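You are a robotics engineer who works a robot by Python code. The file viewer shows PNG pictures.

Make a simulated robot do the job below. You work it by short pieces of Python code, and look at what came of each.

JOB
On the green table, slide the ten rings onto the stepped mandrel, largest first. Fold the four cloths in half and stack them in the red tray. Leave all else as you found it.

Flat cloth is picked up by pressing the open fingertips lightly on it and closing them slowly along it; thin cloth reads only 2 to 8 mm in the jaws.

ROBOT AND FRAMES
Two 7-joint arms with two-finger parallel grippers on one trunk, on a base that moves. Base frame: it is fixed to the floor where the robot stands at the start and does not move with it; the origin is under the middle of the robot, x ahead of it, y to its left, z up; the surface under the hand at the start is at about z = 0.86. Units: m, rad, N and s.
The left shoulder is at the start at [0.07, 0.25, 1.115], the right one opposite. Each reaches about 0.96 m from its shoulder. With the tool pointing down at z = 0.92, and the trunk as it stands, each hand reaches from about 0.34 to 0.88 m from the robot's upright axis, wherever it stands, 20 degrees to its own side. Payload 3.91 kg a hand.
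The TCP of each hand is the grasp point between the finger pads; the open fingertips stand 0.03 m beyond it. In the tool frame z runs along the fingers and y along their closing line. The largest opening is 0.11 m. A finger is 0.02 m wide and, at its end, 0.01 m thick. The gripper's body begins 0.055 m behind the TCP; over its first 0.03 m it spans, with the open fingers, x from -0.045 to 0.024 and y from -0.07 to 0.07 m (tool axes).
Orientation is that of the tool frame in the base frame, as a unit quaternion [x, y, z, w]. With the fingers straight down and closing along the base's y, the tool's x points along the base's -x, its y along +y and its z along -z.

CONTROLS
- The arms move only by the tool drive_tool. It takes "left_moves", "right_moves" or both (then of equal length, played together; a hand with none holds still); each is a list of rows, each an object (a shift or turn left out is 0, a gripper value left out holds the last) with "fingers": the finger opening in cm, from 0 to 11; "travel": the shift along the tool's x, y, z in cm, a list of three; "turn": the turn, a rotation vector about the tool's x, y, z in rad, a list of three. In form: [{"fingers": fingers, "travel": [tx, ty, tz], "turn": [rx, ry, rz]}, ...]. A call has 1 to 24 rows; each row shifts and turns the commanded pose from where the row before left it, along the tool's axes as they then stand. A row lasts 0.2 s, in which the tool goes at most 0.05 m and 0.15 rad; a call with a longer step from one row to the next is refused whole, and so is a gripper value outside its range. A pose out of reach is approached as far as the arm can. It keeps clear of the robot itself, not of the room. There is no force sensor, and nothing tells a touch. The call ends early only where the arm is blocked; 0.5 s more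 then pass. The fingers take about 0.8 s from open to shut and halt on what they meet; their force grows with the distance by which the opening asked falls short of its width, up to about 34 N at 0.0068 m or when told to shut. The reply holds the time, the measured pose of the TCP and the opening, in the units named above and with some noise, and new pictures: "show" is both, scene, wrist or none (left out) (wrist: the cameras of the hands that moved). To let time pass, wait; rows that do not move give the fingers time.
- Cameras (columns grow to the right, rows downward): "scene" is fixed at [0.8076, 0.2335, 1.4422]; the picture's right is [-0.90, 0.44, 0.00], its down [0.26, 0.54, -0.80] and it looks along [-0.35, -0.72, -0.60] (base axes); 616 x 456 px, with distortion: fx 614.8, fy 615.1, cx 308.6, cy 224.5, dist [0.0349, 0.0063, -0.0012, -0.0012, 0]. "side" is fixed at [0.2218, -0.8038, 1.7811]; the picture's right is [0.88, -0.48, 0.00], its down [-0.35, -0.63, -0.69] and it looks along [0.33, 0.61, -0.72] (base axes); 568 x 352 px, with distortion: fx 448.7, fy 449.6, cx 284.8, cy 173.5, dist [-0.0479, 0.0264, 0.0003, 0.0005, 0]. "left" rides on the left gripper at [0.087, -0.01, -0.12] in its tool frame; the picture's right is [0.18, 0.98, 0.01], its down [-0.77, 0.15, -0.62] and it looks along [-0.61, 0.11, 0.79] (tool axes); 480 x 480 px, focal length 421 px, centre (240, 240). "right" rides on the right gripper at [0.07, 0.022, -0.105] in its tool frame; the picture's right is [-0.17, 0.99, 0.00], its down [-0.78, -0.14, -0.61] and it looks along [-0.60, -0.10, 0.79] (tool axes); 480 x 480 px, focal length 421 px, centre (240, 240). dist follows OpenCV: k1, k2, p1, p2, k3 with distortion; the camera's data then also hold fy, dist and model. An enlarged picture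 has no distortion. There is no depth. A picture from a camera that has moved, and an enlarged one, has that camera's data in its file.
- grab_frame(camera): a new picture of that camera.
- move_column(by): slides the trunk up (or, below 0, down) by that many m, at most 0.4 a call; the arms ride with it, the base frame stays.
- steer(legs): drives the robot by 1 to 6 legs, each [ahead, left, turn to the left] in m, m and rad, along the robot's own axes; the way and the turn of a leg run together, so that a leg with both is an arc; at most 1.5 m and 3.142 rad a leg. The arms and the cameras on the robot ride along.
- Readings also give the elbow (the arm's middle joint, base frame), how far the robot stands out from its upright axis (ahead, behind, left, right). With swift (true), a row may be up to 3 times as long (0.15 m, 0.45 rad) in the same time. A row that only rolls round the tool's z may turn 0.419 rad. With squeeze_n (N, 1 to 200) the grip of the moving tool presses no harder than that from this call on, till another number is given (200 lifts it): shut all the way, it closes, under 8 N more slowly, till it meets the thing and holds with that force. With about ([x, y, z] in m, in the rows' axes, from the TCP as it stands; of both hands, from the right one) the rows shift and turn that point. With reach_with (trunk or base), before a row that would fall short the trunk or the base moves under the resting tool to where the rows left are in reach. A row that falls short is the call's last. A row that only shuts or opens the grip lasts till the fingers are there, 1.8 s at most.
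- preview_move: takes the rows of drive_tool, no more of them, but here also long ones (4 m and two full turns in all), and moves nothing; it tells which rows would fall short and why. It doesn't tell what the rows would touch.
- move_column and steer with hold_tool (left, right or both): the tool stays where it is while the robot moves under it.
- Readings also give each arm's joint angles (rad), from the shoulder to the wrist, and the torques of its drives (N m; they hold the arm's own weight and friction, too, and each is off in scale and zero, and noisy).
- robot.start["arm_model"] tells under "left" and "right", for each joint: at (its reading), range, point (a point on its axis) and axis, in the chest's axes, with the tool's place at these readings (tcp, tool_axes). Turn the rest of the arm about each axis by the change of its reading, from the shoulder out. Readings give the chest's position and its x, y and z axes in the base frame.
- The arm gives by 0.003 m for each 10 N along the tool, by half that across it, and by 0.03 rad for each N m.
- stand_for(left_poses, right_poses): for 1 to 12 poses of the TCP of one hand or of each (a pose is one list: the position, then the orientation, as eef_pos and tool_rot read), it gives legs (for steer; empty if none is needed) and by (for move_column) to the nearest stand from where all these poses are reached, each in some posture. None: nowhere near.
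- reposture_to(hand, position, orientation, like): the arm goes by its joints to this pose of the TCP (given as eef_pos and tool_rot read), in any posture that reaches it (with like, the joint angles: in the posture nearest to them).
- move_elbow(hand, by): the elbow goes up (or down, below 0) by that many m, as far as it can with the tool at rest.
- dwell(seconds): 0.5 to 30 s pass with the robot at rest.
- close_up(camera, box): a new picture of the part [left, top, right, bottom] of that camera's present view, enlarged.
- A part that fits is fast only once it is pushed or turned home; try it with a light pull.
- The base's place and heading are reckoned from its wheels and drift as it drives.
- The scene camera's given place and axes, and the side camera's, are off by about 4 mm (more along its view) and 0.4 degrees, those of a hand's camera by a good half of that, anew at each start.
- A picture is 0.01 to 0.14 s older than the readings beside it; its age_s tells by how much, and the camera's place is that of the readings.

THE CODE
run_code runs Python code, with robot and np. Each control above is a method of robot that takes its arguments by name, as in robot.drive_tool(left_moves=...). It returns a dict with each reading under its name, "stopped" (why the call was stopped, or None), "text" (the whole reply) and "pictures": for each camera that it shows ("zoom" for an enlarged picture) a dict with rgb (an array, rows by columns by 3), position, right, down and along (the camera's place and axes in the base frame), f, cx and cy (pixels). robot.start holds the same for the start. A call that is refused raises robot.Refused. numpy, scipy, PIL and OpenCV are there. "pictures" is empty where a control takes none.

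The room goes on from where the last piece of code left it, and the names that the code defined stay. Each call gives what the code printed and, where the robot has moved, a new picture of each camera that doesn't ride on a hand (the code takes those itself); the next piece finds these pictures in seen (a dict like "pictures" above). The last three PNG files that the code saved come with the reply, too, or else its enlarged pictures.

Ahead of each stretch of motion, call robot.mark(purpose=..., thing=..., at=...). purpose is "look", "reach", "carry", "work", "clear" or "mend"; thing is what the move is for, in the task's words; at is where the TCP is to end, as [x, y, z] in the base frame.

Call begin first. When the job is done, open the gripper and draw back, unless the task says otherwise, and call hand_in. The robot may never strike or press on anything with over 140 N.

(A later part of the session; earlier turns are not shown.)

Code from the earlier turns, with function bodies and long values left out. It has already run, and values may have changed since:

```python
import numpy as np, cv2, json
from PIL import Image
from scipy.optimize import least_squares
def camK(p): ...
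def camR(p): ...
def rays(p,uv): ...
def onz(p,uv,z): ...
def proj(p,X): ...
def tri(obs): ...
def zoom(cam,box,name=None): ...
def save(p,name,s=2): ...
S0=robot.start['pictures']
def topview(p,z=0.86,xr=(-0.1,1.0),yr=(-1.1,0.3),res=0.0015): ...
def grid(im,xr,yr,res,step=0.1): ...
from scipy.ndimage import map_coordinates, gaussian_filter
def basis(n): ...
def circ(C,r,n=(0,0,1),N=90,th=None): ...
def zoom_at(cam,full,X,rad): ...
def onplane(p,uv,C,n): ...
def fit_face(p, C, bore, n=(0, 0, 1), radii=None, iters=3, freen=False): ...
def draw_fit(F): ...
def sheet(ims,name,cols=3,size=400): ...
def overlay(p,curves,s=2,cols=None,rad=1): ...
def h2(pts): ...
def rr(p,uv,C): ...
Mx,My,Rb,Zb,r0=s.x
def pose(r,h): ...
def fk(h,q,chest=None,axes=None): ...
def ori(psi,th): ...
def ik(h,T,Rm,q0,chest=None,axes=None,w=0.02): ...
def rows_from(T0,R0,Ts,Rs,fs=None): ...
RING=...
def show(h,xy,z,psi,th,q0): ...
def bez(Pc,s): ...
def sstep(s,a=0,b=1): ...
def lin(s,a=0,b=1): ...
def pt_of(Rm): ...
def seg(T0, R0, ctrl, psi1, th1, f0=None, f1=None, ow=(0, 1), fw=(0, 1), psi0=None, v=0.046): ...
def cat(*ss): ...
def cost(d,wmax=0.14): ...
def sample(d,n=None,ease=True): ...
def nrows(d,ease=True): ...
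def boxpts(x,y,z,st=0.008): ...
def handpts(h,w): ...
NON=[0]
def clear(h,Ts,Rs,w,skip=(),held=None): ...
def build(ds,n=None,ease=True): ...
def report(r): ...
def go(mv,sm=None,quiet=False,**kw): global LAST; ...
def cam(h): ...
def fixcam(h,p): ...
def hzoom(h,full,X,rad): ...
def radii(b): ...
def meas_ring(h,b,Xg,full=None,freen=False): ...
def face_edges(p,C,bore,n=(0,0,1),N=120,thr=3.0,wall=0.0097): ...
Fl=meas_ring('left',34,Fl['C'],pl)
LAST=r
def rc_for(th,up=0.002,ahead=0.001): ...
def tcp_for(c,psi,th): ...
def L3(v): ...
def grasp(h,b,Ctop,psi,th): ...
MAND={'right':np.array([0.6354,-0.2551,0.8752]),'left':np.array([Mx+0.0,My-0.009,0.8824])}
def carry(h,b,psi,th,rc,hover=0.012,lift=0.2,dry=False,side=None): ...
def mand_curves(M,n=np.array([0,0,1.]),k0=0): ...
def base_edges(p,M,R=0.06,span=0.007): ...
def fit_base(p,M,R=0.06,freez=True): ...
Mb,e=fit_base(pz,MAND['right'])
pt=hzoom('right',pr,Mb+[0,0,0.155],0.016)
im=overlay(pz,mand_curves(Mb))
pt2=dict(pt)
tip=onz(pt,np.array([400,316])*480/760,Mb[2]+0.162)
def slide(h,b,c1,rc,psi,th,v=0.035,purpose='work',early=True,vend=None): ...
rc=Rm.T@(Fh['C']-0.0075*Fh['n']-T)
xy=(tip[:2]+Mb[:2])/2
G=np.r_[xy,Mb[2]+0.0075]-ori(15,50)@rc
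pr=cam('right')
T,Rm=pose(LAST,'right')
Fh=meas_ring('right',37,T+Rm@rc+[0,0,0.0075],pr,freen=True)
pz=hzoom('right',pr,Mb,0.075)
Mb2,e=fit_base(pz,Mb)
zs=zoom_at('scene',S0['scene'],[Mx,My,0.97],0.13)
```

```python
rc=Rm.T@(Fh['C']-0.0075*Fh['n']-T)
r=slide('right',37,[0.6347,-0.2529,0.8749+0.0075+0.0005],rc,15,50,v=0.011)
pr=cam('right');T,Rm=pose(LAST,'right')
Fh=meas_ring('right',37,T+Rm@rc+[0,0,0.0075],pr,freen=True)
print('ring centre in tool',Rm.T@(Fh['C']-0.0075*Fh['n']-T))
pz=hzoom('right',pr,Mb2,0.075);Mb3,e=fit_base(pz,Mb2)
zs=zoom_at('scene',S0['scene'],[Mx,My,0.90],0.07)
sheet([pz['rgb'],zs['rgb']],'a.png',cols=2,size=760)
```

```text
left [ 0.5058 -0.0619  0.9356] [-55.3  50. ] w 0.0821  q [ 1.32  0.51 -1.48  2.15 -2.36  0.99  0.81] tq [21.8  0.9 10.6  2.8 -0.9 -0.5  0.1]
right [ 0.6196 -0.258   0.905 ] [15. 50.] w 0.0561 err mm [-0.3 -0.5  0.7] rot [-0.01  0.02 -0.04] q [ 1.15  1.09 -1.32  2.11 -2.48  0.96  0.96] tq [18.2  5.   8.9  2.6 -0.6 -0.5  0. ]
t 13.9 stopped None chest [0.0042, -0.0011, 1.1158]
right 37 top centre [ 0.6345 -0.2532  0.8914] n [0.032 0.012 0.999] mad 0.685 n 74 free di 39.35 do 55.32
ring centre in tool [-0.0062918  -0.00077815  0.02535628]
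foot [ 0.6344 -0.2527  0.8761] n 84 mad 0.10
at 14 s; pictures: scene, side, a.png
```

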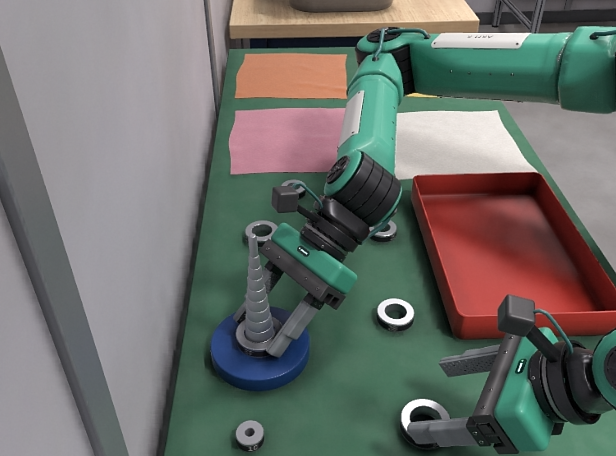

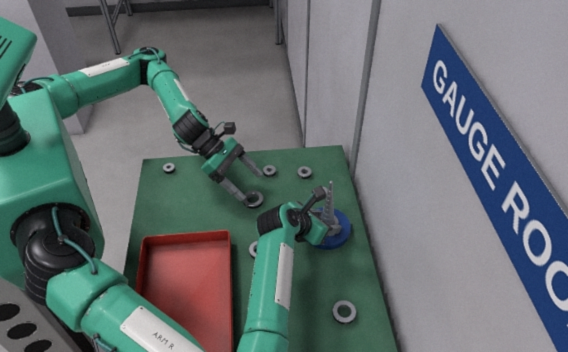

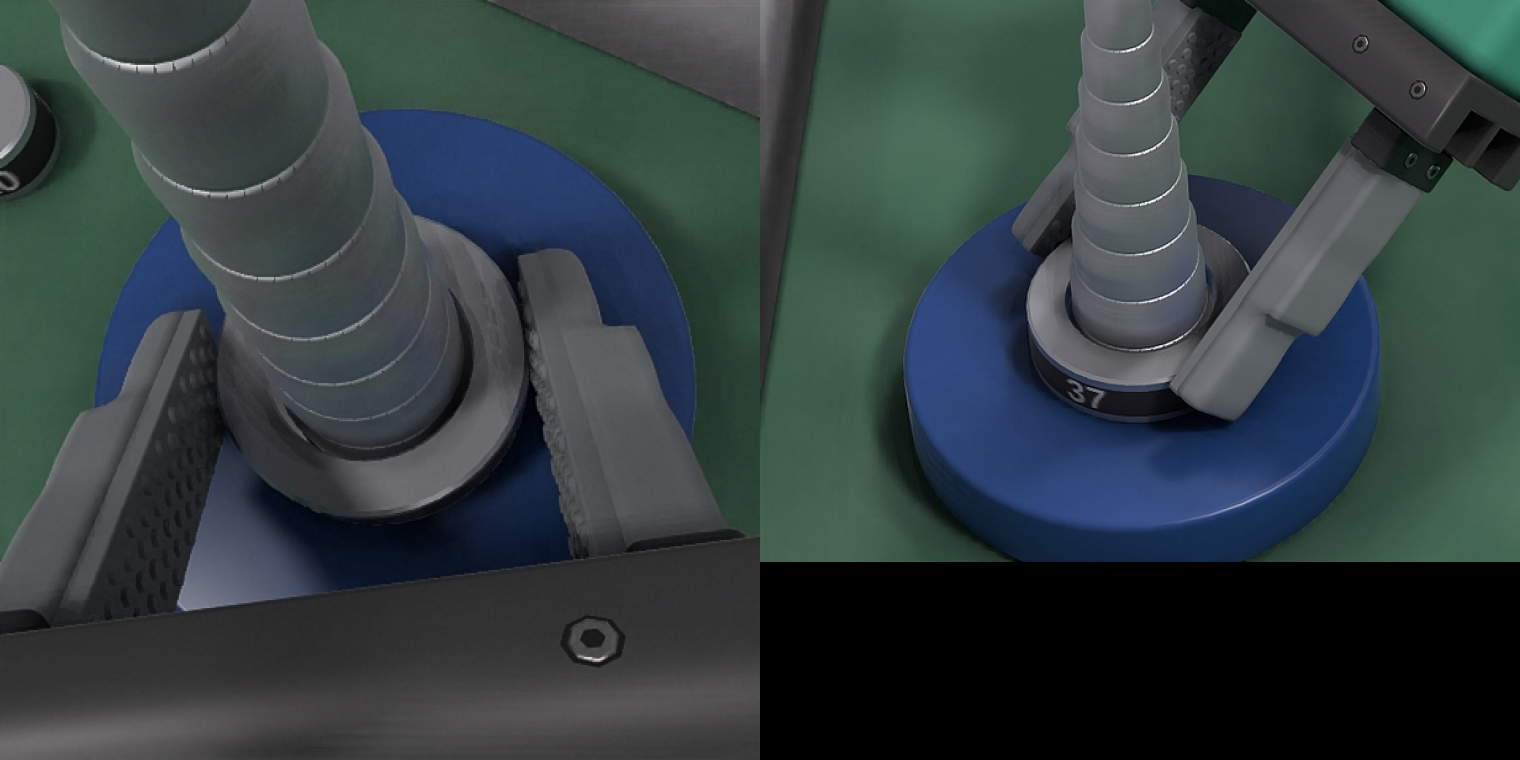

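```python
def release(h,b):
    T0,R0_=pose(LAST,h)
    robot.mark(purpose='clear',thing=f'ring {b}',at=L3(T0))
    r=go({h+'_moves':[{'fingers':b/10+2+1.8}]},quiet=True)
    NON[0]+=1;RING.pop(b,None);return r
def to_pre(h,b,Ctop,psi,th,above=0.05,back=0.09,arch=0.05):
    T0,R0_=pose(LAST,h);G=tcp_for(np.array(Ctop)-[0,0,0.0075],psi,th)+[0,0,above]
    f=R0_[:,2]*[1,1,0];f/=np.linalg.norm(f)
    c1=T0-f*back+[0,0,0.04]
    c2=G+(c1-G)*[0.25,0.25,0]+[0,0,arch];c2[2]=max(c2[2],0.5*(c1[2]+G[2]))
    return seg(T0,R0_,[c1,c2,G],psi,th,LAST[h+'_grip_width']*100,b/10+2+2.6,ow=(0.25,0.95),fw=(0.4,0.9))
def d_grasp(h,b,Ctop,psi,th):
    T0,R0_=pose(LAST,h);G=tcp_for(np.array(Ctop)-[0,0,0.0075],psi,th)
    w0=LAST[h+'_grip_width']*100;w1=b/10+2+1.4
    return seg(T0,R0_,[G+[0,0,0.025],G],psi,th,w0,min(w0,w1),ow=(0,0.5),fw=(0.3,1),v=0.022)
def chk(h,d,w,**k): print(h,clear(h,d['T'][::6],d['R'][::6],w,**k))
def hands_gap(sm,w=0.09):
    from scipy.spatial import cKDTree
    P_={h:np.vstack(list(handpts(h,w).values()))[::3] for h in('left','right')};best=9
    n=len(next(iter(sm.values()))[0])
    for i in range(n):
        X={}
        for h in P_:
            T,Rm=(sm[h][0][i],sm[h][1][i]) if h in sm else pose(LAST,h);X[h]=T+P_[h]@Rm.T
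        best=min(best,cKDTree(X['left']).query(X['right'])[0].min())
    return round(best,3)
release('right',37)
C31=np.array([0.5473,-0.4637,0.8696])
dR=to_pre('right',31,C31,15,50);chk('right',dR,0.075)
Fl=meas_ring('left',34,Fl['C'])
dL=d_grasp('left',34,Fl['C'],-55,50);chk('left',dL,0.08,skip=(34,))
mv,sm=build({'right':dR,'left':dL});print(len(mv['left_moves']),hands_gap(sm));print(sm['right'][0].round(3))
```

```text
right {'fing': 'mand 0 tray 129 ring 34 tab 19 wall 65', 'body': 'mand 33 tray 98 ring 61 tab 47 wall 96', 'cam': 'mand 32 tray 210 ring 167 tab 151 wall 110'}
left 34 top centre [ 0.5173 -0.0836  0.8768] n [0. 0. 1.] mad 0.034 n 201 free di 34.93 do 52.40
left {'fing': 'mand 137 tray 68 ring 39 tab 5 wall 243', 'body': 'mand 236 tray 84 ring 66 tab 33 wall 279', 'cam': 'mand 232 tray 179 ring 168 tab 160 wall 297'}
7 0.11
[[ 0.598 -0.267  0.915]
 [ 0.57  -0.294  0.933]
 [ 0.551 -0.329  0.947]
 [ 0.54  -0.37   0.955]
 [ 0.534 -0.412  0.957]
 [ 0.532 -0.453  0.945]
 [ 0.532 -0.468  0.934]]
at 14 s; pictures: scene, side, 107_zoom.png
```

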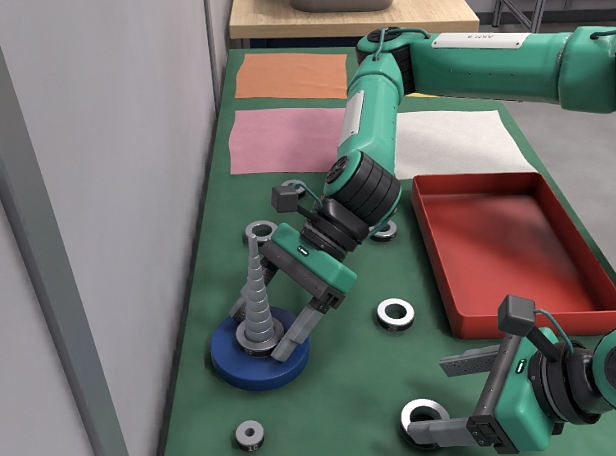

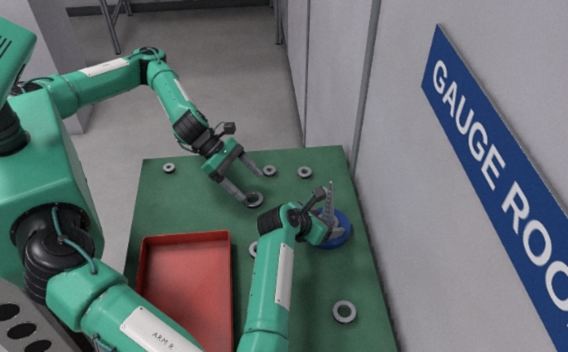

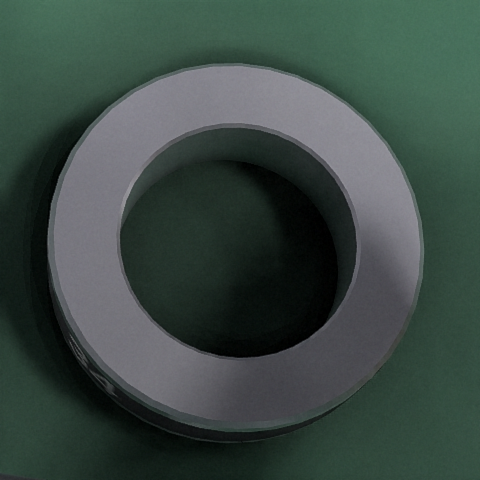

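```python
_clear=clear
MAND['right']=np.array([0.6346,-0.2529,0.8753])
def clear(h,Ts,Rs,w,**k):
    off=np.array([Mx,My,0.8796])-MAND[h]
    return _clear(h,np.array(Ts)+off,Rs,w,**k)
def to_pre(h,b,Ctop,psi,th,above=0.05,back=0.06,arch=0.04):
    T0,R0_=pose(LAST,h);G=tcp_for(np.array(Ctop)-[0,0,0.0075],psi,th)+[0,0,above]
    f=R0_[:,2]*[1,1,0];f/=np.linalg.norm(f)
    c0=T0-f*back*0.7+[0,0,0.02];c1=T0-f*back*1.5+[0,0,0.03]
    c2=G+(c1-G)*[0.25,0.25,0]+[0,0,arch];c2[2]=max(c2[2],0.5*(c1[2]+G[2]))
    return seg(T0,R0_,[c0,c1,c2,G],psi,th,LAST[h+'_grip_width']*100,b/10+2+2.6,ow=(0.3,0.95),fw=(0.4,0.9))
dR=to_pre('right',31,C31,15,50);chk('right',dR,0.075)
mv,sm=build({'right':dR,'left':dL});print(len(mv['left_moves']),hands_gap(sm))
c=clear('right',dR['T'][12::6],dR['R'][12::6],0.075);print(c)
assert int(c['fing'].split()[1])>=3
mv['left_moves'].append({'fingers':5.4-1});mv['right_moves'].append({})
robot.mark(purpose='reach',thing='ring 34 (left hand), ring 31 (right hand)',at=L3(sm['left'][0][-1]))
r=go(mv,sm)
def in_hand(h,b,th,show=None):
    p=cam(h);T,Rm=pose(LAST,h)
    F=meas_ring(h,b,T+Rm@rc_for(th)+[0,0,0.0075],p,freen=True)
    rc=Rm.T@(F['C']-0.0075*F['n']-T);print('in tool',(rc*1000).round(2),'nominal',(rc_for(th)*1000).round(2))
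    return rc,F,p
rcL,Fh,pl=in_hand('left',34,50)
pr=cam('right');Fr=meas_ring('right',31,C31,pr)
sheet([pl['rgb'],draw_fit(Fh),draw_fit(Fr)],'a.png',cols=3,size=480)
```

```text
right {'fing': 'mand 6 tray 127 ring 39 tab 23 wall 63', 'body': 'mand 31 tray 101 ring 63 tab 51 wall 94', 'cam': 'mand 30 tray 210 ring 171 tab 155 wall 108'}
7 0.108
{'fing': 'mand 7 tray 127 ring 39 tab 26 wall 63', 'body': 'mand 39 tray 101 ring 63 tab 54 wall 94', 'cam': 'mand 36 tray 210 ring 171 tab 159 wall 108'}
left [ 0.5084 -0.0716  0.8912] [-54.6  50.1] w 0.0521 err mm [-0.  -0.7  0.4] rot [-0.03 -0.06  0.36] q [ 1.25  0.48 -1.52  2.11 -2.48  0.96  0.83] tq [23.   0.3 11.8  4.  -1.  -0.6  0.1]
right [ 0.5322 -0.4675  0.9337] [15.  50.1] w 0.0761 err mm [-0.1  0.2  0.2] rot [-0.39 -0.18  0.02] q [ 1.16  1.66 -1.35  2.13 -1.96  0.55  0.41] tq [ 8.5  8.   8.6  1.6 -0.3 -0.6  0.1]
t 17.5 stopped None chest [0.0032, -0.0017, 1.1142]
left 34 top centre [ 0.5175 -0.0847  0.8774] n [-0.004  0.002  1.   ] mad 0.035 n 181 free di 34.97 do 52.44
in tool [-6.04  0.18 25.94] nominal [-6.43  0.   25.7 ]
right 31 top centre [ 0.5484 -0.4643  0.8689] n [0. 0. 1.] mad 0.035 n 202 free di 31.96 do 49.40
at 17 s; pictures: scene, side, a.png
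```

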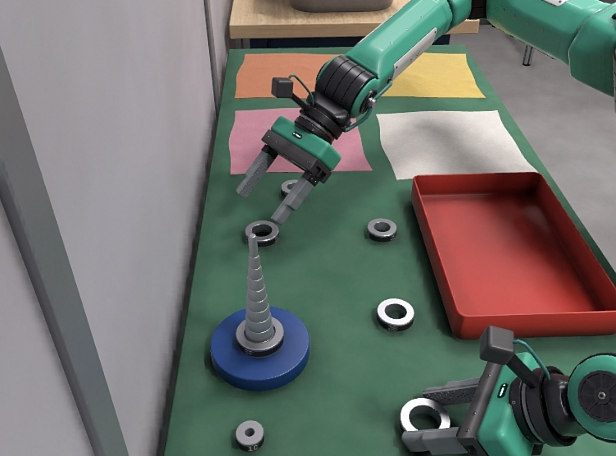

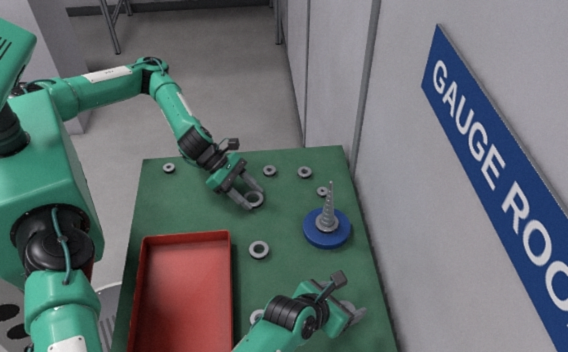

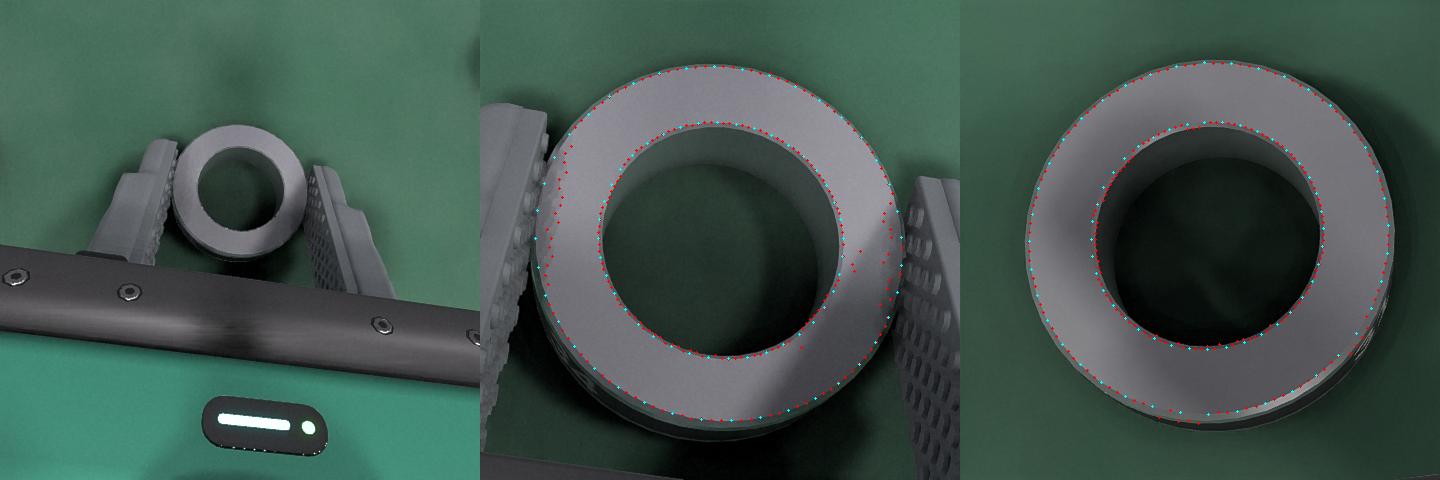

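```python
mv,sm=carry('left',34,-55,50,rcL,dry=True);print(hands_gap(sm));pv=robot.preview_move(**mv)['text'];print(pv)
assert 'every row is in reach' in pv
r=carry('left',34,-55,50,rcL)
rcL,Fh,pl=in_hand('left',34,50)
pz=hzoom('left',pl,MAND['left'],0.08)
Mb,e=fit_base(pz,MAND['left'])
pt=hzoom('left',pl,Mb+[0,0,0.155],0.016)
im=overlay(pz,mand_curves(Mb)+[circ(Mb+[0,0,0.015],0.0277)])
for uv in e: cv2.circle(im,tuple(np.round(uv*2+0.5).astype(int)),2,(255,0,0),-1)
pt2=dict(pt);pt2['rgb']=np.clip(pt['rgb']*1.8,0,255).astype(np.uint8)
sheet([im,overlay(pt2,mand_curves(Mb)[:1]+mand_curves(Mb)[9:11])],'a.png',cols=2,size=760)
```

```text
9 {'fing': 'mand 26 tray 87 ring 48 tab 2 wall 74', 'body': 'mand 90 tray 89 ring 68 tab 30 wall 104', 'cam': 'mand 175 tray 183 ring 166 tab 157 wall 122', 'ring': 'mand 14 tray 100 ring 61 tab 11 wall 105'}
0.17
every row is in reach
9 {'fing': 'mand 26 tray 87 ring 48 tab 2 wall 74', 'body': 'mand 90 tray 89 ring 68 tab 30 wall 104', 'cam': 'mand 175 tray 183 ring 166 tab 157 wall 122', 'ring': 'mand 14 tray 100 ring 61 tab 11 wall 105'}
left [ 0.6283 -0.248   1.0854] [-54.6  50.1] w 0.0521 err mm [0.5 0.4 0.2] rot [-0.03 -0.06  0.36] q [ 1.6  -0.   -1.35  1.42 -2.01  1.02  0.56] tq [27.1  1.5 12.4  1.4 -1.  -1.   0.1]
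right [ 0.5321 -0.4671  0.9341] [15.  50.1] w 0.0761  q [ 1.15  1.66 -1.34  2.13 -1.97  0.55  0.41] tq [ 8.5  7.8  8.8  0.8 -0.2 -0.8 -0. ]
t 19.7 stopped None chest [0.0037, -0.0026, 1.1151]
left 34 top centre [ 0.6374 -0.2609  1.0718] n [-0.005  0.005  1.   ] mad 0.038 n 158 free di 34.97 do 52.48
in tool [-5.99  0.07 25.71] nominal [-6.43  0.   25.7 ]
foot [ 0.6376 -0.26    0.8826] n 49 mad 0.01
at 20 s; pictures: scene, side, a.png
```

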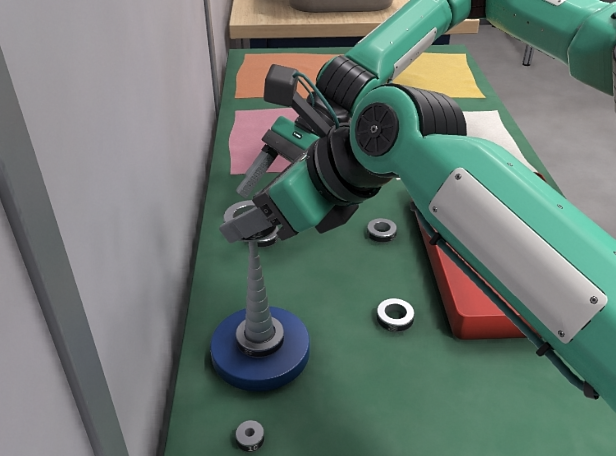

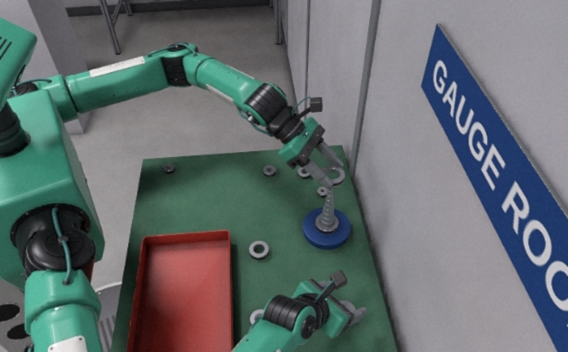

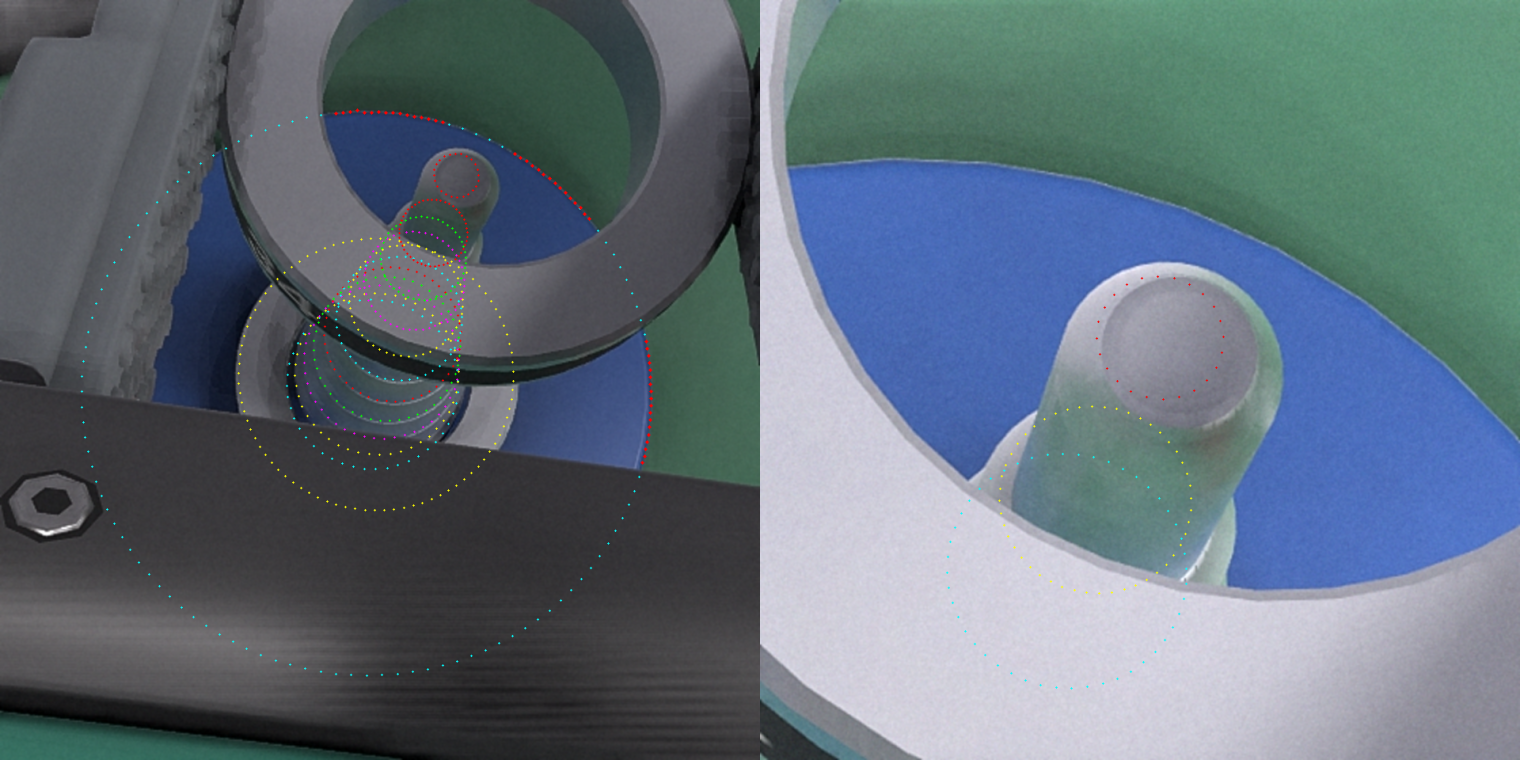

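```python
tip=onz(pt,np.array([421,351])*480/760,Mb[2]+0.162);print(tip,(tip-Mb)/0.162)
xy=(tip[:2]+Mb[:2])/2
MAND['left']=np.r_[xy,Mb[2]]
G=np.r_[xy,Mb[2]+0.0225]-ori(-55,50)@rcL
print(clear('left',[G],[ori(-55,50)],0.054,skip=(34,)))
r=slide('left',34,np.r_[xy,Mb[2]+0.0225+0.033],rcL,-55,50)
rcL2,Fh,pl=in_hand('left',34,50)
pz=hzoom('left',pl,Mb,0.075);Mb2,e=fit_base(pz,Mb)
zs=zoom_at('scene',S0['scene'],[Mx,My,0.97],0.13)
sheet([overlay(pz,mand_curves(Mb2)),draw_fit(Fh)],'a.png',cols=2,size=760)
```

```text
[ 0.63659964 -0.2601365   1.04462948] [-0.00639389 -0.00106851  1.        ]
{'fing': 'mand 9 tray 162 ring 73 tab 37 wall 74', 'body': 'mand 33 tray 122 ring 72 tab 65 wall 104', 'cam': 'mand 36 tray 238 ring 195 tab 192 wall 121'}
left [ 0.6276 -0.2478  0.9596] [-55.2  50.1] w 0.0521 err mm [-0.5 -0.8  0.4] rot [-0.04 -0.04 -0.22] q [ 1.43  0.02 -1.48  1.45 -2.18  0.88  0.61] tq [27.2 -1.6 12.6  2.2 -0.9 -0.9  0. ]
right [ 0.5322 -0.4674  0.9338] [15.  50.1] w 0.0761  q [ 1.15  1.67 -1.34  2.13 -1.97  0.55  0.41] tq [ 8.2  8.   8.3  1.  -0.3 -0.6 -0. ]
t 20.9 stopped None chest [0.0039, -0.0026, 1.1149]
left 34 top centre [ 0.6366 -0.2607  0.9459] n [-0.002 -0.004  1.   ] mad 0.039 n 131 free di 34.94 do 52.39
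in tool [-6.18 -0.04 25.72] nominal [-6.43  0.   25.7 ]
Traceback (most recent call last):
  File "code22", line 19, in fit_base
    s=least_squares(f,np.zeros(3),loss='soft_l1',f_scale=0.2,x_scale=0.001);M=M+np.r_[s.x[:2],s.x[2] if freez else 0]
  File "code22", line 18, in f
    c=M+np.r_[x[:2],x[2] if freez else 0]-[0,0,0.001];return (np.linalg.norm(onplane(p,e,c,[0,0,1])-c,axis=1)-R)*1000
                                                                             ~~~~~~~^^^^^^^^^^^^^^^
  File "code6", line 17, in onplane
    r=rays(p,uv);o=np.array(p['position']);n=np.array(n,float)
  File "code2", line 12, in rays
    n=cv2.undistortPoints(uv.reshape(-1,1,2),camK(p),None if d is None else np.array(d,float)).reshape(-1,2)
      ~~~~~~~~~~~~~~~~~~~^^^^^^^^^^^^^^^^^^^^^^^^^^^^^^^^^^^^^^^^^^^^^^^^^^^^^^^^^^^^^^^^^^^^^
cv2.error: OpenCV(4.12.0) /io/opencv/modules/calib3d/src/undistort.dispatch.cpp:347: error: (-215:Assertion failed) CV_IS_MAT(_src) && CV_IS_MAT(_dst) && (_src->rows == 1 || _src->cols == 1) && (_dst->rows == 1 || _dst->cols == 1) && _src->cols + _src->rows - 1 == _dst->rows + _dst->cols - 1 && (CV_MAT_TYPE(_src->type) == CV_32FC2 || CV_MAT_TYPE(_src->type) == CV_64FC2) && (CV_MAT_TYPE(_dst->type) == CV_32FC2 || CV_MAT_TYPE(_dst->type) == CV_64FC2) in function 'cvUndistortPointsInternal'
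at 21 s; pictures: scene, side, 124_zoom.png, 125_zoom.png
```

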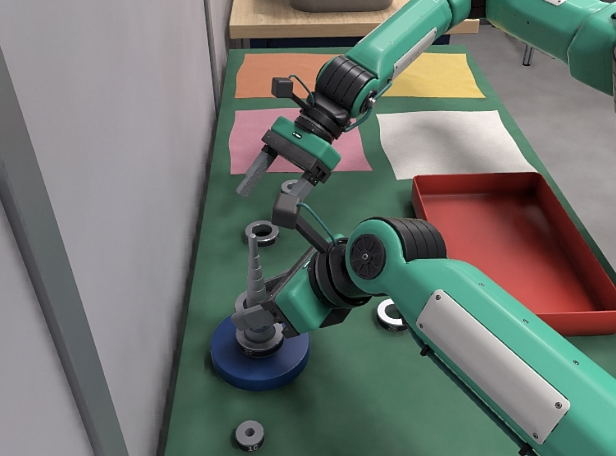

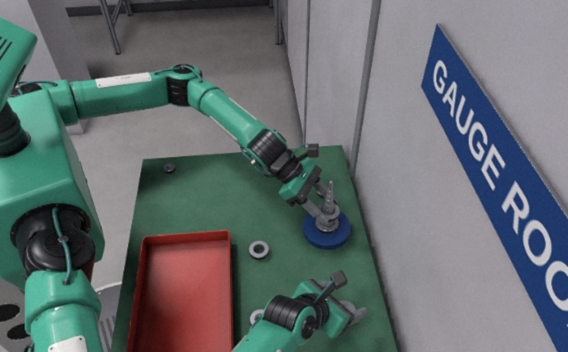

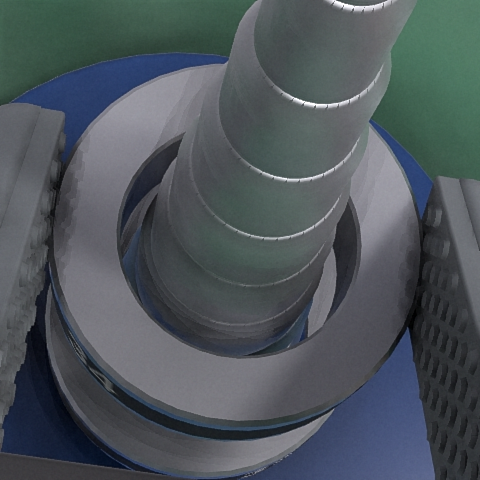

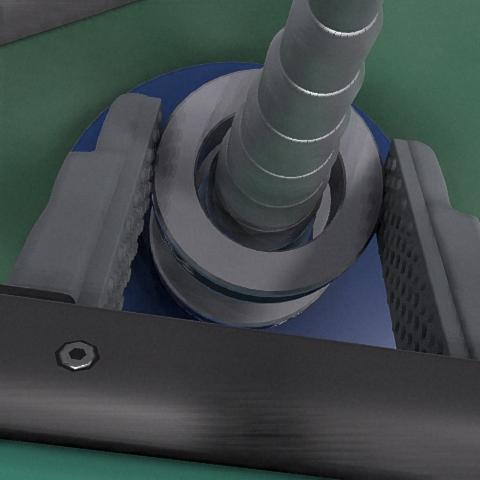

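```python
def base_edges(p,M,R=0.06,span=0.003):
    im=gaussian_filter(p['rgb'].astype(float),(0.8,0.8,0));out=[]
    for t in np.linspace(0,2*np.pi,360,endpoint=False):
        d=np.array([np.cos(t),np.sin(t),0]);rr_=R+np.linspace(-span,span,101)
        uv=proj(p,M-[0,0,0.001]+rr_[:,None]*d)
        v=np.array([map_coordinates(im[:,:,c],[uv[:,1],uv[:,0]],order=1,cval=np.nan) for c in range(3)]).T
        if np.isnan(v).any(): continue
        bl=(v[:,2]-v[:,1])/(v.sum(1)+10)
        if bl[:8].min()<0.04 or bl[-8:].max()>-0.02: continue
        g=-np.gradient(v[:,2]-v[:,1]);j=np.argmax(g);out.append(uv[j])
    return np.array(out)
def step_lines(p,M,ks,tilt=(0,0)):
    im=p['rgb'].astype(float).mean(2);ridge=gaussian_filter(im,0.8)-gaussian_filter(im,3)
    c=np.array(p['position'])-M;a0=np.arctan2(c[1],c[0]);out=[]
    for k in ks:
        hk=0.015*k-0.001;C=M+np.r_[np.array(tilt)*hk,hk];r=0.018-0.0015*k+0.0003
        for t in a0+np.radians(np.arange(-70,71,4)):
            d=np.array([np.cos(t),np.sin(t),0]);rr_=r+np.linspace(-0.0022,0.0022,61)
            uv=proj(p,C+rr_[:,None]*d);v=map_coordinates(ridge,[uv[:,1],uv[:,0]],order=1,cval=np.nan)
            if np.isnan(v).any(): continue
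            j=np.argmax(v)
            if v[j]>7 and 2<j<58: out.append((k,uv[j]))
    return out
def fit_steps(p,M,ks,zref,tilt=(0,0)):
    M=np.array(M,float);tilt=np.array(tilt,float)
    for it in range(2):
        L=step_lines(p,M,ks,tilt);K=np.array([l[0] for l in L]);uv=np.array([l[1] for l in L]);ry=rays(p,uv);o=np.array(p['position'])
        def f(x):
            hk=0.015*K-0.001;z=M[2]+x[2]+hk;X=o+ry*((z-o[2])/ry[:,2])[:,None]
            return np.r_[(np.linalg.norm(X[:,:2]-(M[:2]+x[:2]+hk[:,None]*x[3:5]),axis=1)-(0.018-0.0015*K+0.0003))*1000,x[2]*300,(x[3:5]-tilt)*30]
        s=least_squares(f,np.r_[0,0,0,tilt],loss='soft_l1',f_scale=0.1,x_scale=[.001,.001,.001,.01,.01]);M=M+s.x[:3];tilt=s.x[3:5]
    ax=M[:2]+tilt*(zref-M[2])
    print('steps',M.round(4),'tilt',tilt.round(4),'axis at ring',ax.round(4),'n',len(L),'mad %.3f'%np.median(np.abs(s.fun)))
    return ax,M,tilt,uv
Mb2,e=fit_base(pz,Mb);Mb2,e=fit_base(pz,Mb,freez=False)
ax,Ms,tl,uv=fit_steps(pz,Mb2,range(4,9),Fh['C'][2]-0.0075)
im=overlay(pz,mand_curves(Ms,np.r_[tl,1]))
for q in list(uv)+list(e): cv2.circle(im,tuple(np.round(q*2+0.5).astype(int)),2,(255,0,0),-1)
Image.fromarray(im).save('a.png')
```

```text
foot [ 0.6376 -0.2609  0.8833] n 58 mad 0.05
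foot [ 0.6378 -0.2611  0.8826] n 58 mad 0.05
steps [ 0.6374 -0.2608  0.885 ] tilt [-0.0058  0.0045] axis at ring [ 0.6371 -0.2606] n 122 mad 0.008
at 21 s; pictures: a.png
```

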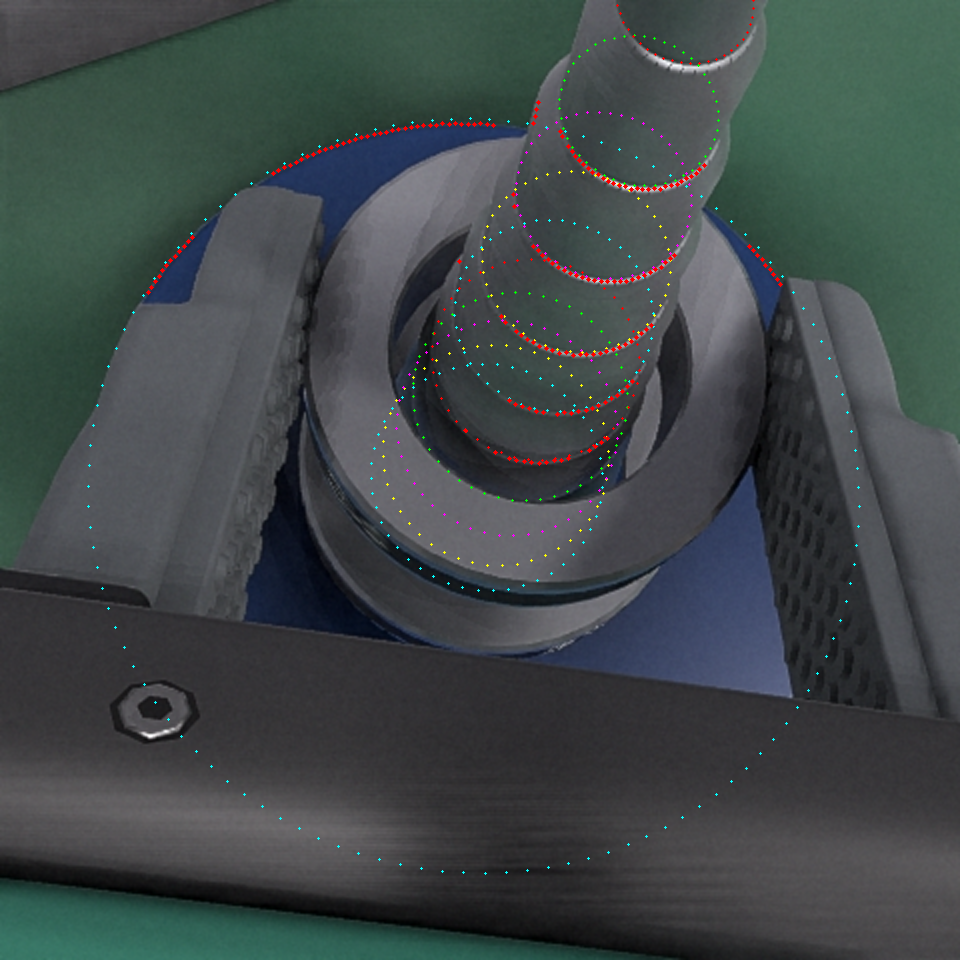

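```python
MAND['left']=np.array([0.6374,-0.2609,0.883])
r=slide('left',34,MAND['left']+[0,0,0.0225+0.0002],rcL2,-55,50,v=0.011)
rcL3,Fh,pl=in_hand('left',34,50)
pz=hzoom('left',pl,MAND['left'],0.075);Mb3,e=fit_base(pz,MAND['left'])
ax,Ms,tl,uv=fit_steps(pz,Mb3,range(2,8),Fh['C'][2]-0.0075)
zs=zoom_at('scene',S0['scene'],[Mx,My,0.90],0.07)
sheet([pz['rgb'],zs['rgb']],'a.png',cols=2,size=700)
```

```text
left [ 0.6287 -0.2476  0.928 ] [-55.2  50.1] w 0.0521 err mm [0.4 0.4 1. ] rot [-0.04 -0.04 -0.22] q [ 1.38  0.02 -1.5   1.44 -2.23  0.84  0.62] tq [25.8 -1.2 11.4  2.  -0.8 -0.6  0. ]
right [ 0.5321 -0.4674  0.9339] [15.  50.1] w 0.0761  q [ 1.15  1.66 -1.34  2.13 -1.97  0.55  0.41] tq [ 8.6  7.2  8.8  0.8 -0.2 -0.7  0. ]
t 21.9 stopped None chest [0.0037, -0.0025, 1.1149]
left 34 top centre [ 0.6376 -0.2604  0.9145] n [-0.004 -0.053  0.999] mad 0.614 n 84 free di 36.24 do 52.40
in tool [-6.31 -0.27 25.21] nominal [-6.43  0.   25.7 ]
foot [ 0.6377 -0.2608  0.8835] n 141 mad 0.05
steps [ 0.6376 -0.2605  0.8859] tilt [-0.0087  0.0073] axis at ring [ 0.6374 -0.2603] n 135 mad 0.013
at 22 s; pictures: scene, side, a.png
```

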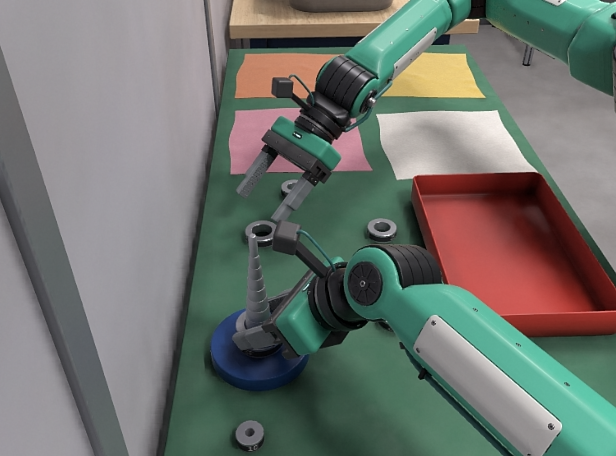

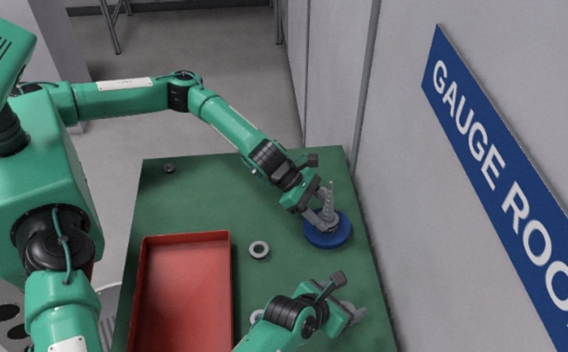

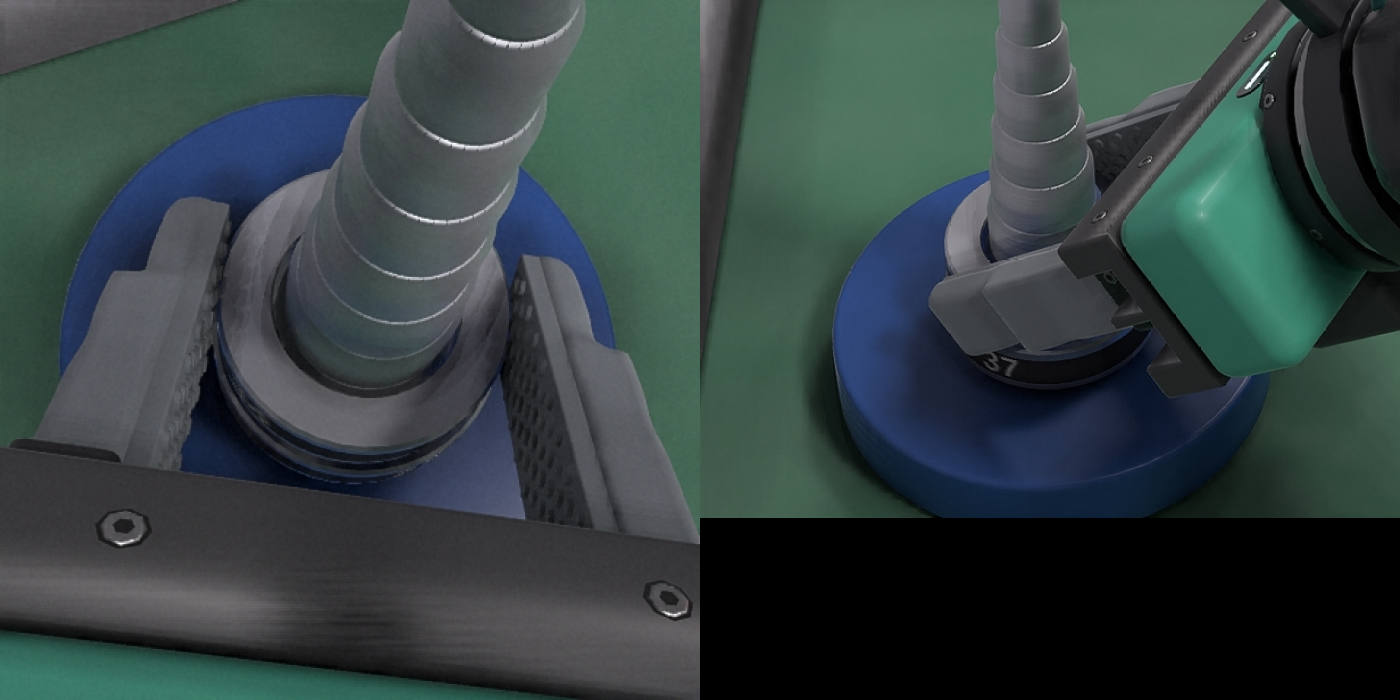

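```python
release('left',34)
C19=np.array([0.690,-0.068,0.877])
dL=to_pre('left',19,C19,-55,50,back=0.07);chk('left',dL,0.072)
Fr=meas_ring('right',31,Fr['C'])
dR=d_grasp('right',31,Fr['C'],15,50);chk('right',dR,0.076,skip=(31,))
mv,sm=build({'right':dR,'left':dL});print(len(mv['left_moves']),hands_gap(sm))
c=clear('left',dL['T'][12::6],dL['R'][12::6],0.072);print(c)
assert int(c['fing'].split()[1])>=5
mv['right_moves'].append({'fingers':5.1-1});mv['left_moves'].append({})
robot.mark(purpose='reach',thing='ring 31 (right hand), ring 19 (left hand)',at=L3(sm['right'][0][-1]))
r=go(mv,sm)
rcR,Fh,pr=in_hand('right',31,50)
pl=cam('left');Fl=meas_ring('left',19,C19,pl)
zs=zoom_at('side',S0['side'],[Mx,My,0.93],0.09)
sheet([pl['rgb'],draw_fit(Fh),zs['rgb']],'a.png',cols=3,size=480)
```

```text
left {'fing': 'mand 7 tray 130 ring 39 tab 37 wall 68', 'body': 'mand 32 tray 108 ring 64 tab 65 wall 103', 'cam': 'mand 36 tray 231 ring 195 tab 192 wall 121'}
right 31 top centre [ 0.5483 -0.4642  0.8689] n [0. 0. 1.] mad 0.037 n 205 free di 31.97 do 49.39
right {'fing': 'mand 123 tray 152 ring 51 tab 1 wall 62', 'body': 'mand 199 tray 89 ring 26 tab 29 wall 93', 'cam': 'mand 250 tray 213 ring 128 tab 133 wall 107'}
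7 0.132
{'fing': 'mand 8 tray 130 ring 39 tab 40 wall 75', 'body': 'mand 40 tray 108 ring 64 tab 68 wall 110', 'cam': 'mand 44 tray 231 ring 195 tab 195 wall 128'}
left [ 0.681  -0.0548  0.9409] [-55.   49.7] w 0.0647 err mm [-0.1  0.5 -0. ] rot [0.24 0.15 0.01] q [ 1.4   0.44 -1.47  1.63 -1.97  0.77  0.33] tq [27.2  0.2 12.   2.3 -0.7 -0.7  0.1]
right [ 0.5327 -0.4677  0.8831] [15.1 50. ] w 0.0502 err mm [-0.6  0.6  0.3] rot [0.54 0.2  0.1 ] q [ 1.09  1.63 -1.42  2.09 -2.1   0.44  0.5 ] tq [ 8.   9.8  8.   0.8 -0.3 -0.4 -0. ]
t 24.8 stopped None chest [0.0037, -0.0015, 1.1144]
right 31 top centre [ 0.5476 -0.4627  0.8692] n [ 0.006 -0.012  1.   ] mad 0.031 n 181 free di 31.97 do 49.43
in tool [-6.34 -0.85 25.78] nominal [-6.43  0.   25.7 ]
left 19 top centre [ 0.6884 -0.065   0.8776] n [0. 0. 1.] mad 0.020 n 200 free di 19.97 do 37.38
at 25 s; pictures: scene, side, a.png
```

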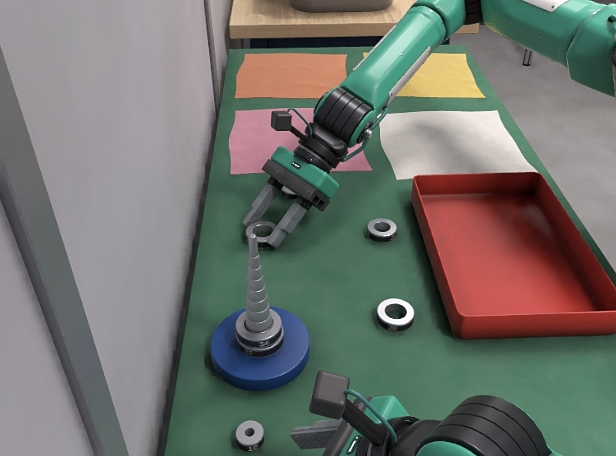

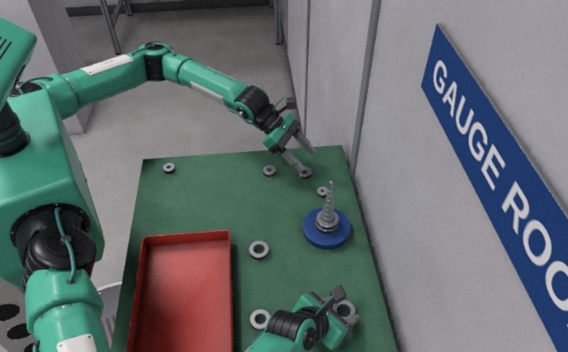

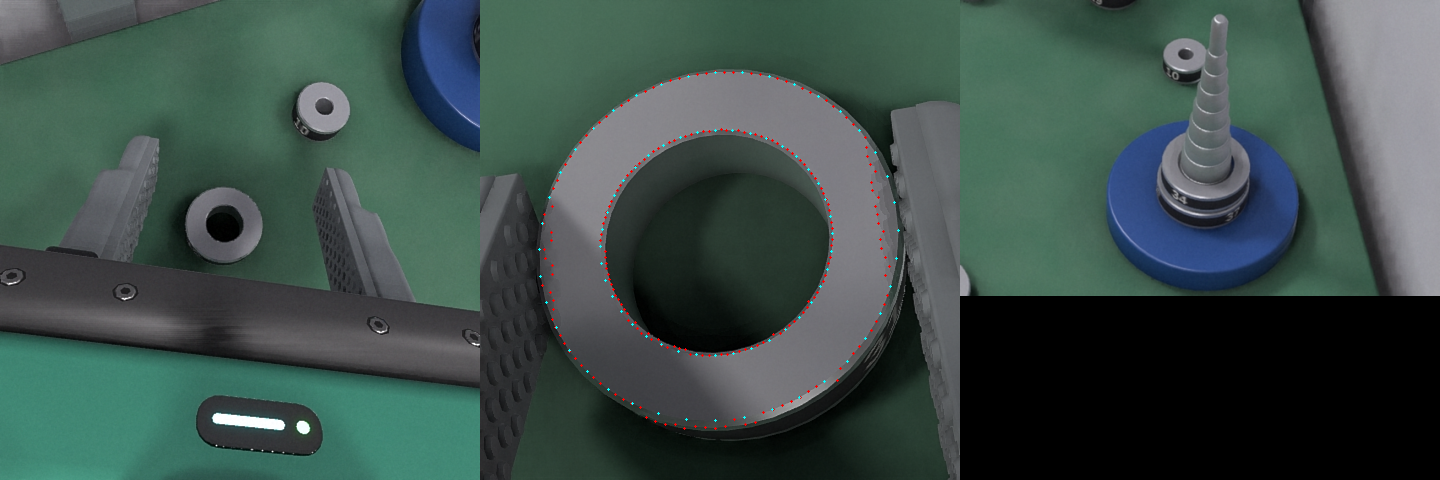

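```python
AXT={'right':np.array([0.6370,-0.2535]),'left':np.array([0.6366,-0.2601])}
def axis_at(h,hgt):
    k=hgt/0.18;return np.r_[MAND[h][:2]*(1-k)+AXT[h]*k,MAND[h][2]+hgt]
def d_carry(h,b,psi,th,rc,hstop,over=0.014):
    # arc up and over the tip, then straight down till the ring's underside is hstop above the foot
    T0,R0_=pose(LAST,h);Rg=ori(psi,th);G=axis_at(h,0.162+over+0.0075)-Rg@rc
    dirn=(T0-G)*[1,1,0];L=np.linalg.norm(dirn);dirn/=L
    ctrl=[T0+[0,0,0.12],np.r_[T0[:2],G[2]+0.03]-dirn*0.15*L,G+dirn*0.25*L+[0,0,0.05],G+[0,0,0.035],G]
    d=seg(T0,R0_,ctrl,psi,th,ow=(0.1,0.7));d['v'][:8]=0.03
    dist=np.linalg.norm(d['T']-G,axis=1);d['v']=np.minimum(d['v'],np.interp(dist,[0.02,0.09],[0.016,0.046]))
    if hstop<0.162+over-0.001:
        E=axis_at(h,hstop+0.0075)-Rg@rc
        d2=seg(G,Rg,[E],psi,th,v=0.032);d2['v']=np.interp(G[2]-d2['T'][:,2],[0.0,0.03],[0.016,0.032]);d=cat(d,d2)
    return d,(dict(T=d['T'][:301],R=d['R'][:301]))
def carry2(h,b,psi,th,rc,hstop,dry=False,over=0.014):
    d,arc=d_carry(h,b,psi,th,rc,hstop,over);mv,sm=build({h:d})
    c=clear(h,arc['T'][::6],arc['R'][::6],b/1000+0.02,skip=(b,),held=b);print(len(mv[h+'_moves']),c,'gap',hands_gap(sm))
    pv=robot.preview_move(**mv)['text']
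    if dry: print(pv);return mv,sm
    assert 'every row is in reach' in pv,pv
    assert int(c['ring'].split()[1])>=8
    robot.mark(purpose='carry',thing=f'ring {b}',at=L3(sm[h][0][-1]))
    return go(mv,sm)
def check_axis(h,b,th,k,name='a.png'):
    rc,F,p=in_hand(h,b,th);zc=F['C'][2]-0.0075
    pz=hzoom(h,p,MAND[h]+[0,0,0.02],0.08)
    try: Mb,e=fit_base(pz,MAND[h])
    except Exception as ex: print('no foot');Mb=MAND[h];e=[]
    k0=int((F['C'][2]-MAND[h][2])/0.015)+1
    ax=None;uv=[];Ms=Mb;tl=np.zeros(2)
    try: ax,Ms,tl,uv=fit_steps(pz,Mb,range(k0,10),zc,tilt=TILT[h])
    except Exception as ex: print('no steps',ex)
    cen=F['C']-0.0075*F['n'];axf=Mb[:2]+TILT[h]*(zc-Mb[2])
    print('ring',cen.round(4),'axis by foot',axf.round(4),'by steps',None if ax is None else ax.round(4))
    im=overlay(pz,mand_curves(Ms,np.r_[tl,1]))
    for q in list(uv)+list(e): cv2.circle(im,tuple(np.round(q*2+0.5).astype(int)),2,(255,0,0),-1)
    sheet([im,draw_fit(F)],name,cols=2,size=600)
    return rc,axf,ax,Mb
TILT={'right':np.array([0.0063,-0.0116]),'left':np.array([-0.006,0.002])}
mv,sm=carry2('right',31,15,50,rcR,0.030+0.033,dry=True);print((sm['right'][0]+ori(15,50)@rcR-MAND['right']).round(4))
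```

```text
16 {'fing': 'mand 25 tray 159 ring 52 tab 1 wall 69', 'body': 'mand 90 tray 90 ring 26 tab 29 wall 93', 'cam': 'mand 156 tray 214 ring 128 tab 133 wall 107', 'ring': 'mand 16 tray 207 ring 83 tab 10 wall 102'} gap 0.095
every row is in reach
[[-8.680e-02 -2.096e-01  5.400e-03]
 [-8.510e-02 -2.056e-01  4.910e-02]
 [-8.090e-02 -1.956e-01  9.170e-02]
 [-7.340e-02 -1.780e-01  1.313e-01]
 [-6.240e-02 -1.525e-01  1.653e-01]
 [-4.850e-02 -1.199e-01  1.912e-01]
 [-3.250e-02 -8.240e-02  2.076e-01]
 [-1.790e-02 -4.830e-02  2.128e-01]
 [-7.600e-03 -2.420e-02  2.098e-01]
 [-1.100e-03 -8.900e-03  2.019e-01]
 [ 2.200e-03 -1.300e-03  1.894e-01]
 [ 2.300e-03 -6.000e-04  1.724e-01]
 [ 1.900e-03 -5.000e-04  1.455e-01]
 [ 1.500e-03 -4.000e-04  1.149e-01]
 [ 1.100e-03 -3.000e-04  8.430e-02]
 [ 9.000e-04 -2.000e-04  7.050e-02]]
at 25 s; pictures: scene, side
```

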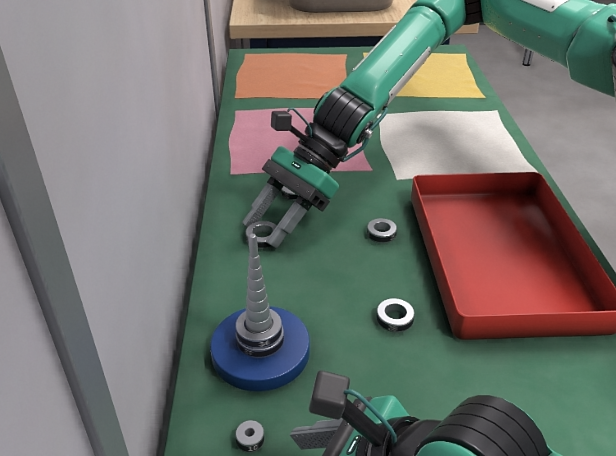

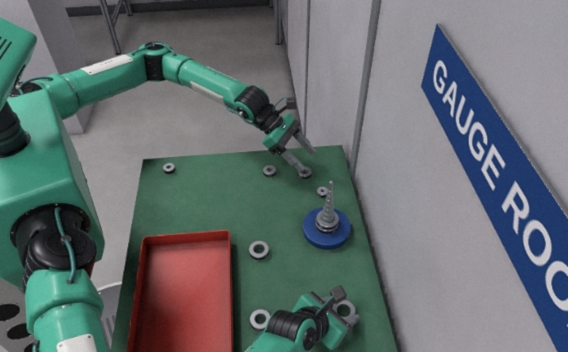

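```python
r=carry2('right',31,15,50,rcR,0.030+0.033)
rcR2,axf,ax,Mb=check_axis('right',31,50,2)
```

```text
16 {'fing': 'mand 25 tray 159 ring 52 tab 1 wall 69', 'body': 'mand 90 tray 90 ring 26 tab 29 wall 93', 'cam': 'mand 156 tray 214 ring 128 tab 133 wall 107', 'ring': 'mand 16 tray 207 ring 83 tab 10 wall 102'} gap 0.095
left [ 0.681 -0.055  0.941] [-55.   49.7] w 0.0647  q [ 1.4   0.44 -1.47  1.63 -1.97  0.77  0.33] tq [26.6  1.3 11.9  2.3 -0.6 -0.8  0. ]
right [ 0.6213 -0.2572  0.9663] [15. 50.] w 0.0502 err mm [ 0.7  0.8 -0.9] rot [-0.4  -0.08  0.03] q [ 1.22  1.08 -1.23  2.13 -2.34  1.06  0.88] tq [19.   4.3  8.7  1.4 -0.7 -0.5  0. ]
t 28.5 stopped None chest [0.0043, -0.0011, 1.1154]
right 31 top centre [ 0.6364 -0.2529  0.9524] n [-0.003  0.005  1.   ] mad 0.037 n 139 free di 31.96 do 49.38
in tool [-6.33 -0.34 25.79] nominal [-6.43  0.   25.7 ]
foot [ 0.6352 -0.2522  0.8751] n 28 mad 0.05
steps [ 0.6354 -0.2524  0.8764] tilt [ 0.0059 -0.0135] axis at ring [ 0.6358 -0.2533] n 135 mad 0.011
ring [ 0.6364 -0.253   0.9449] axis by foot [ 0.6357 -0.253 ] by steps [ 0.6358 -0.2533]
at 28 s; pictures: scene, side, a.png
```

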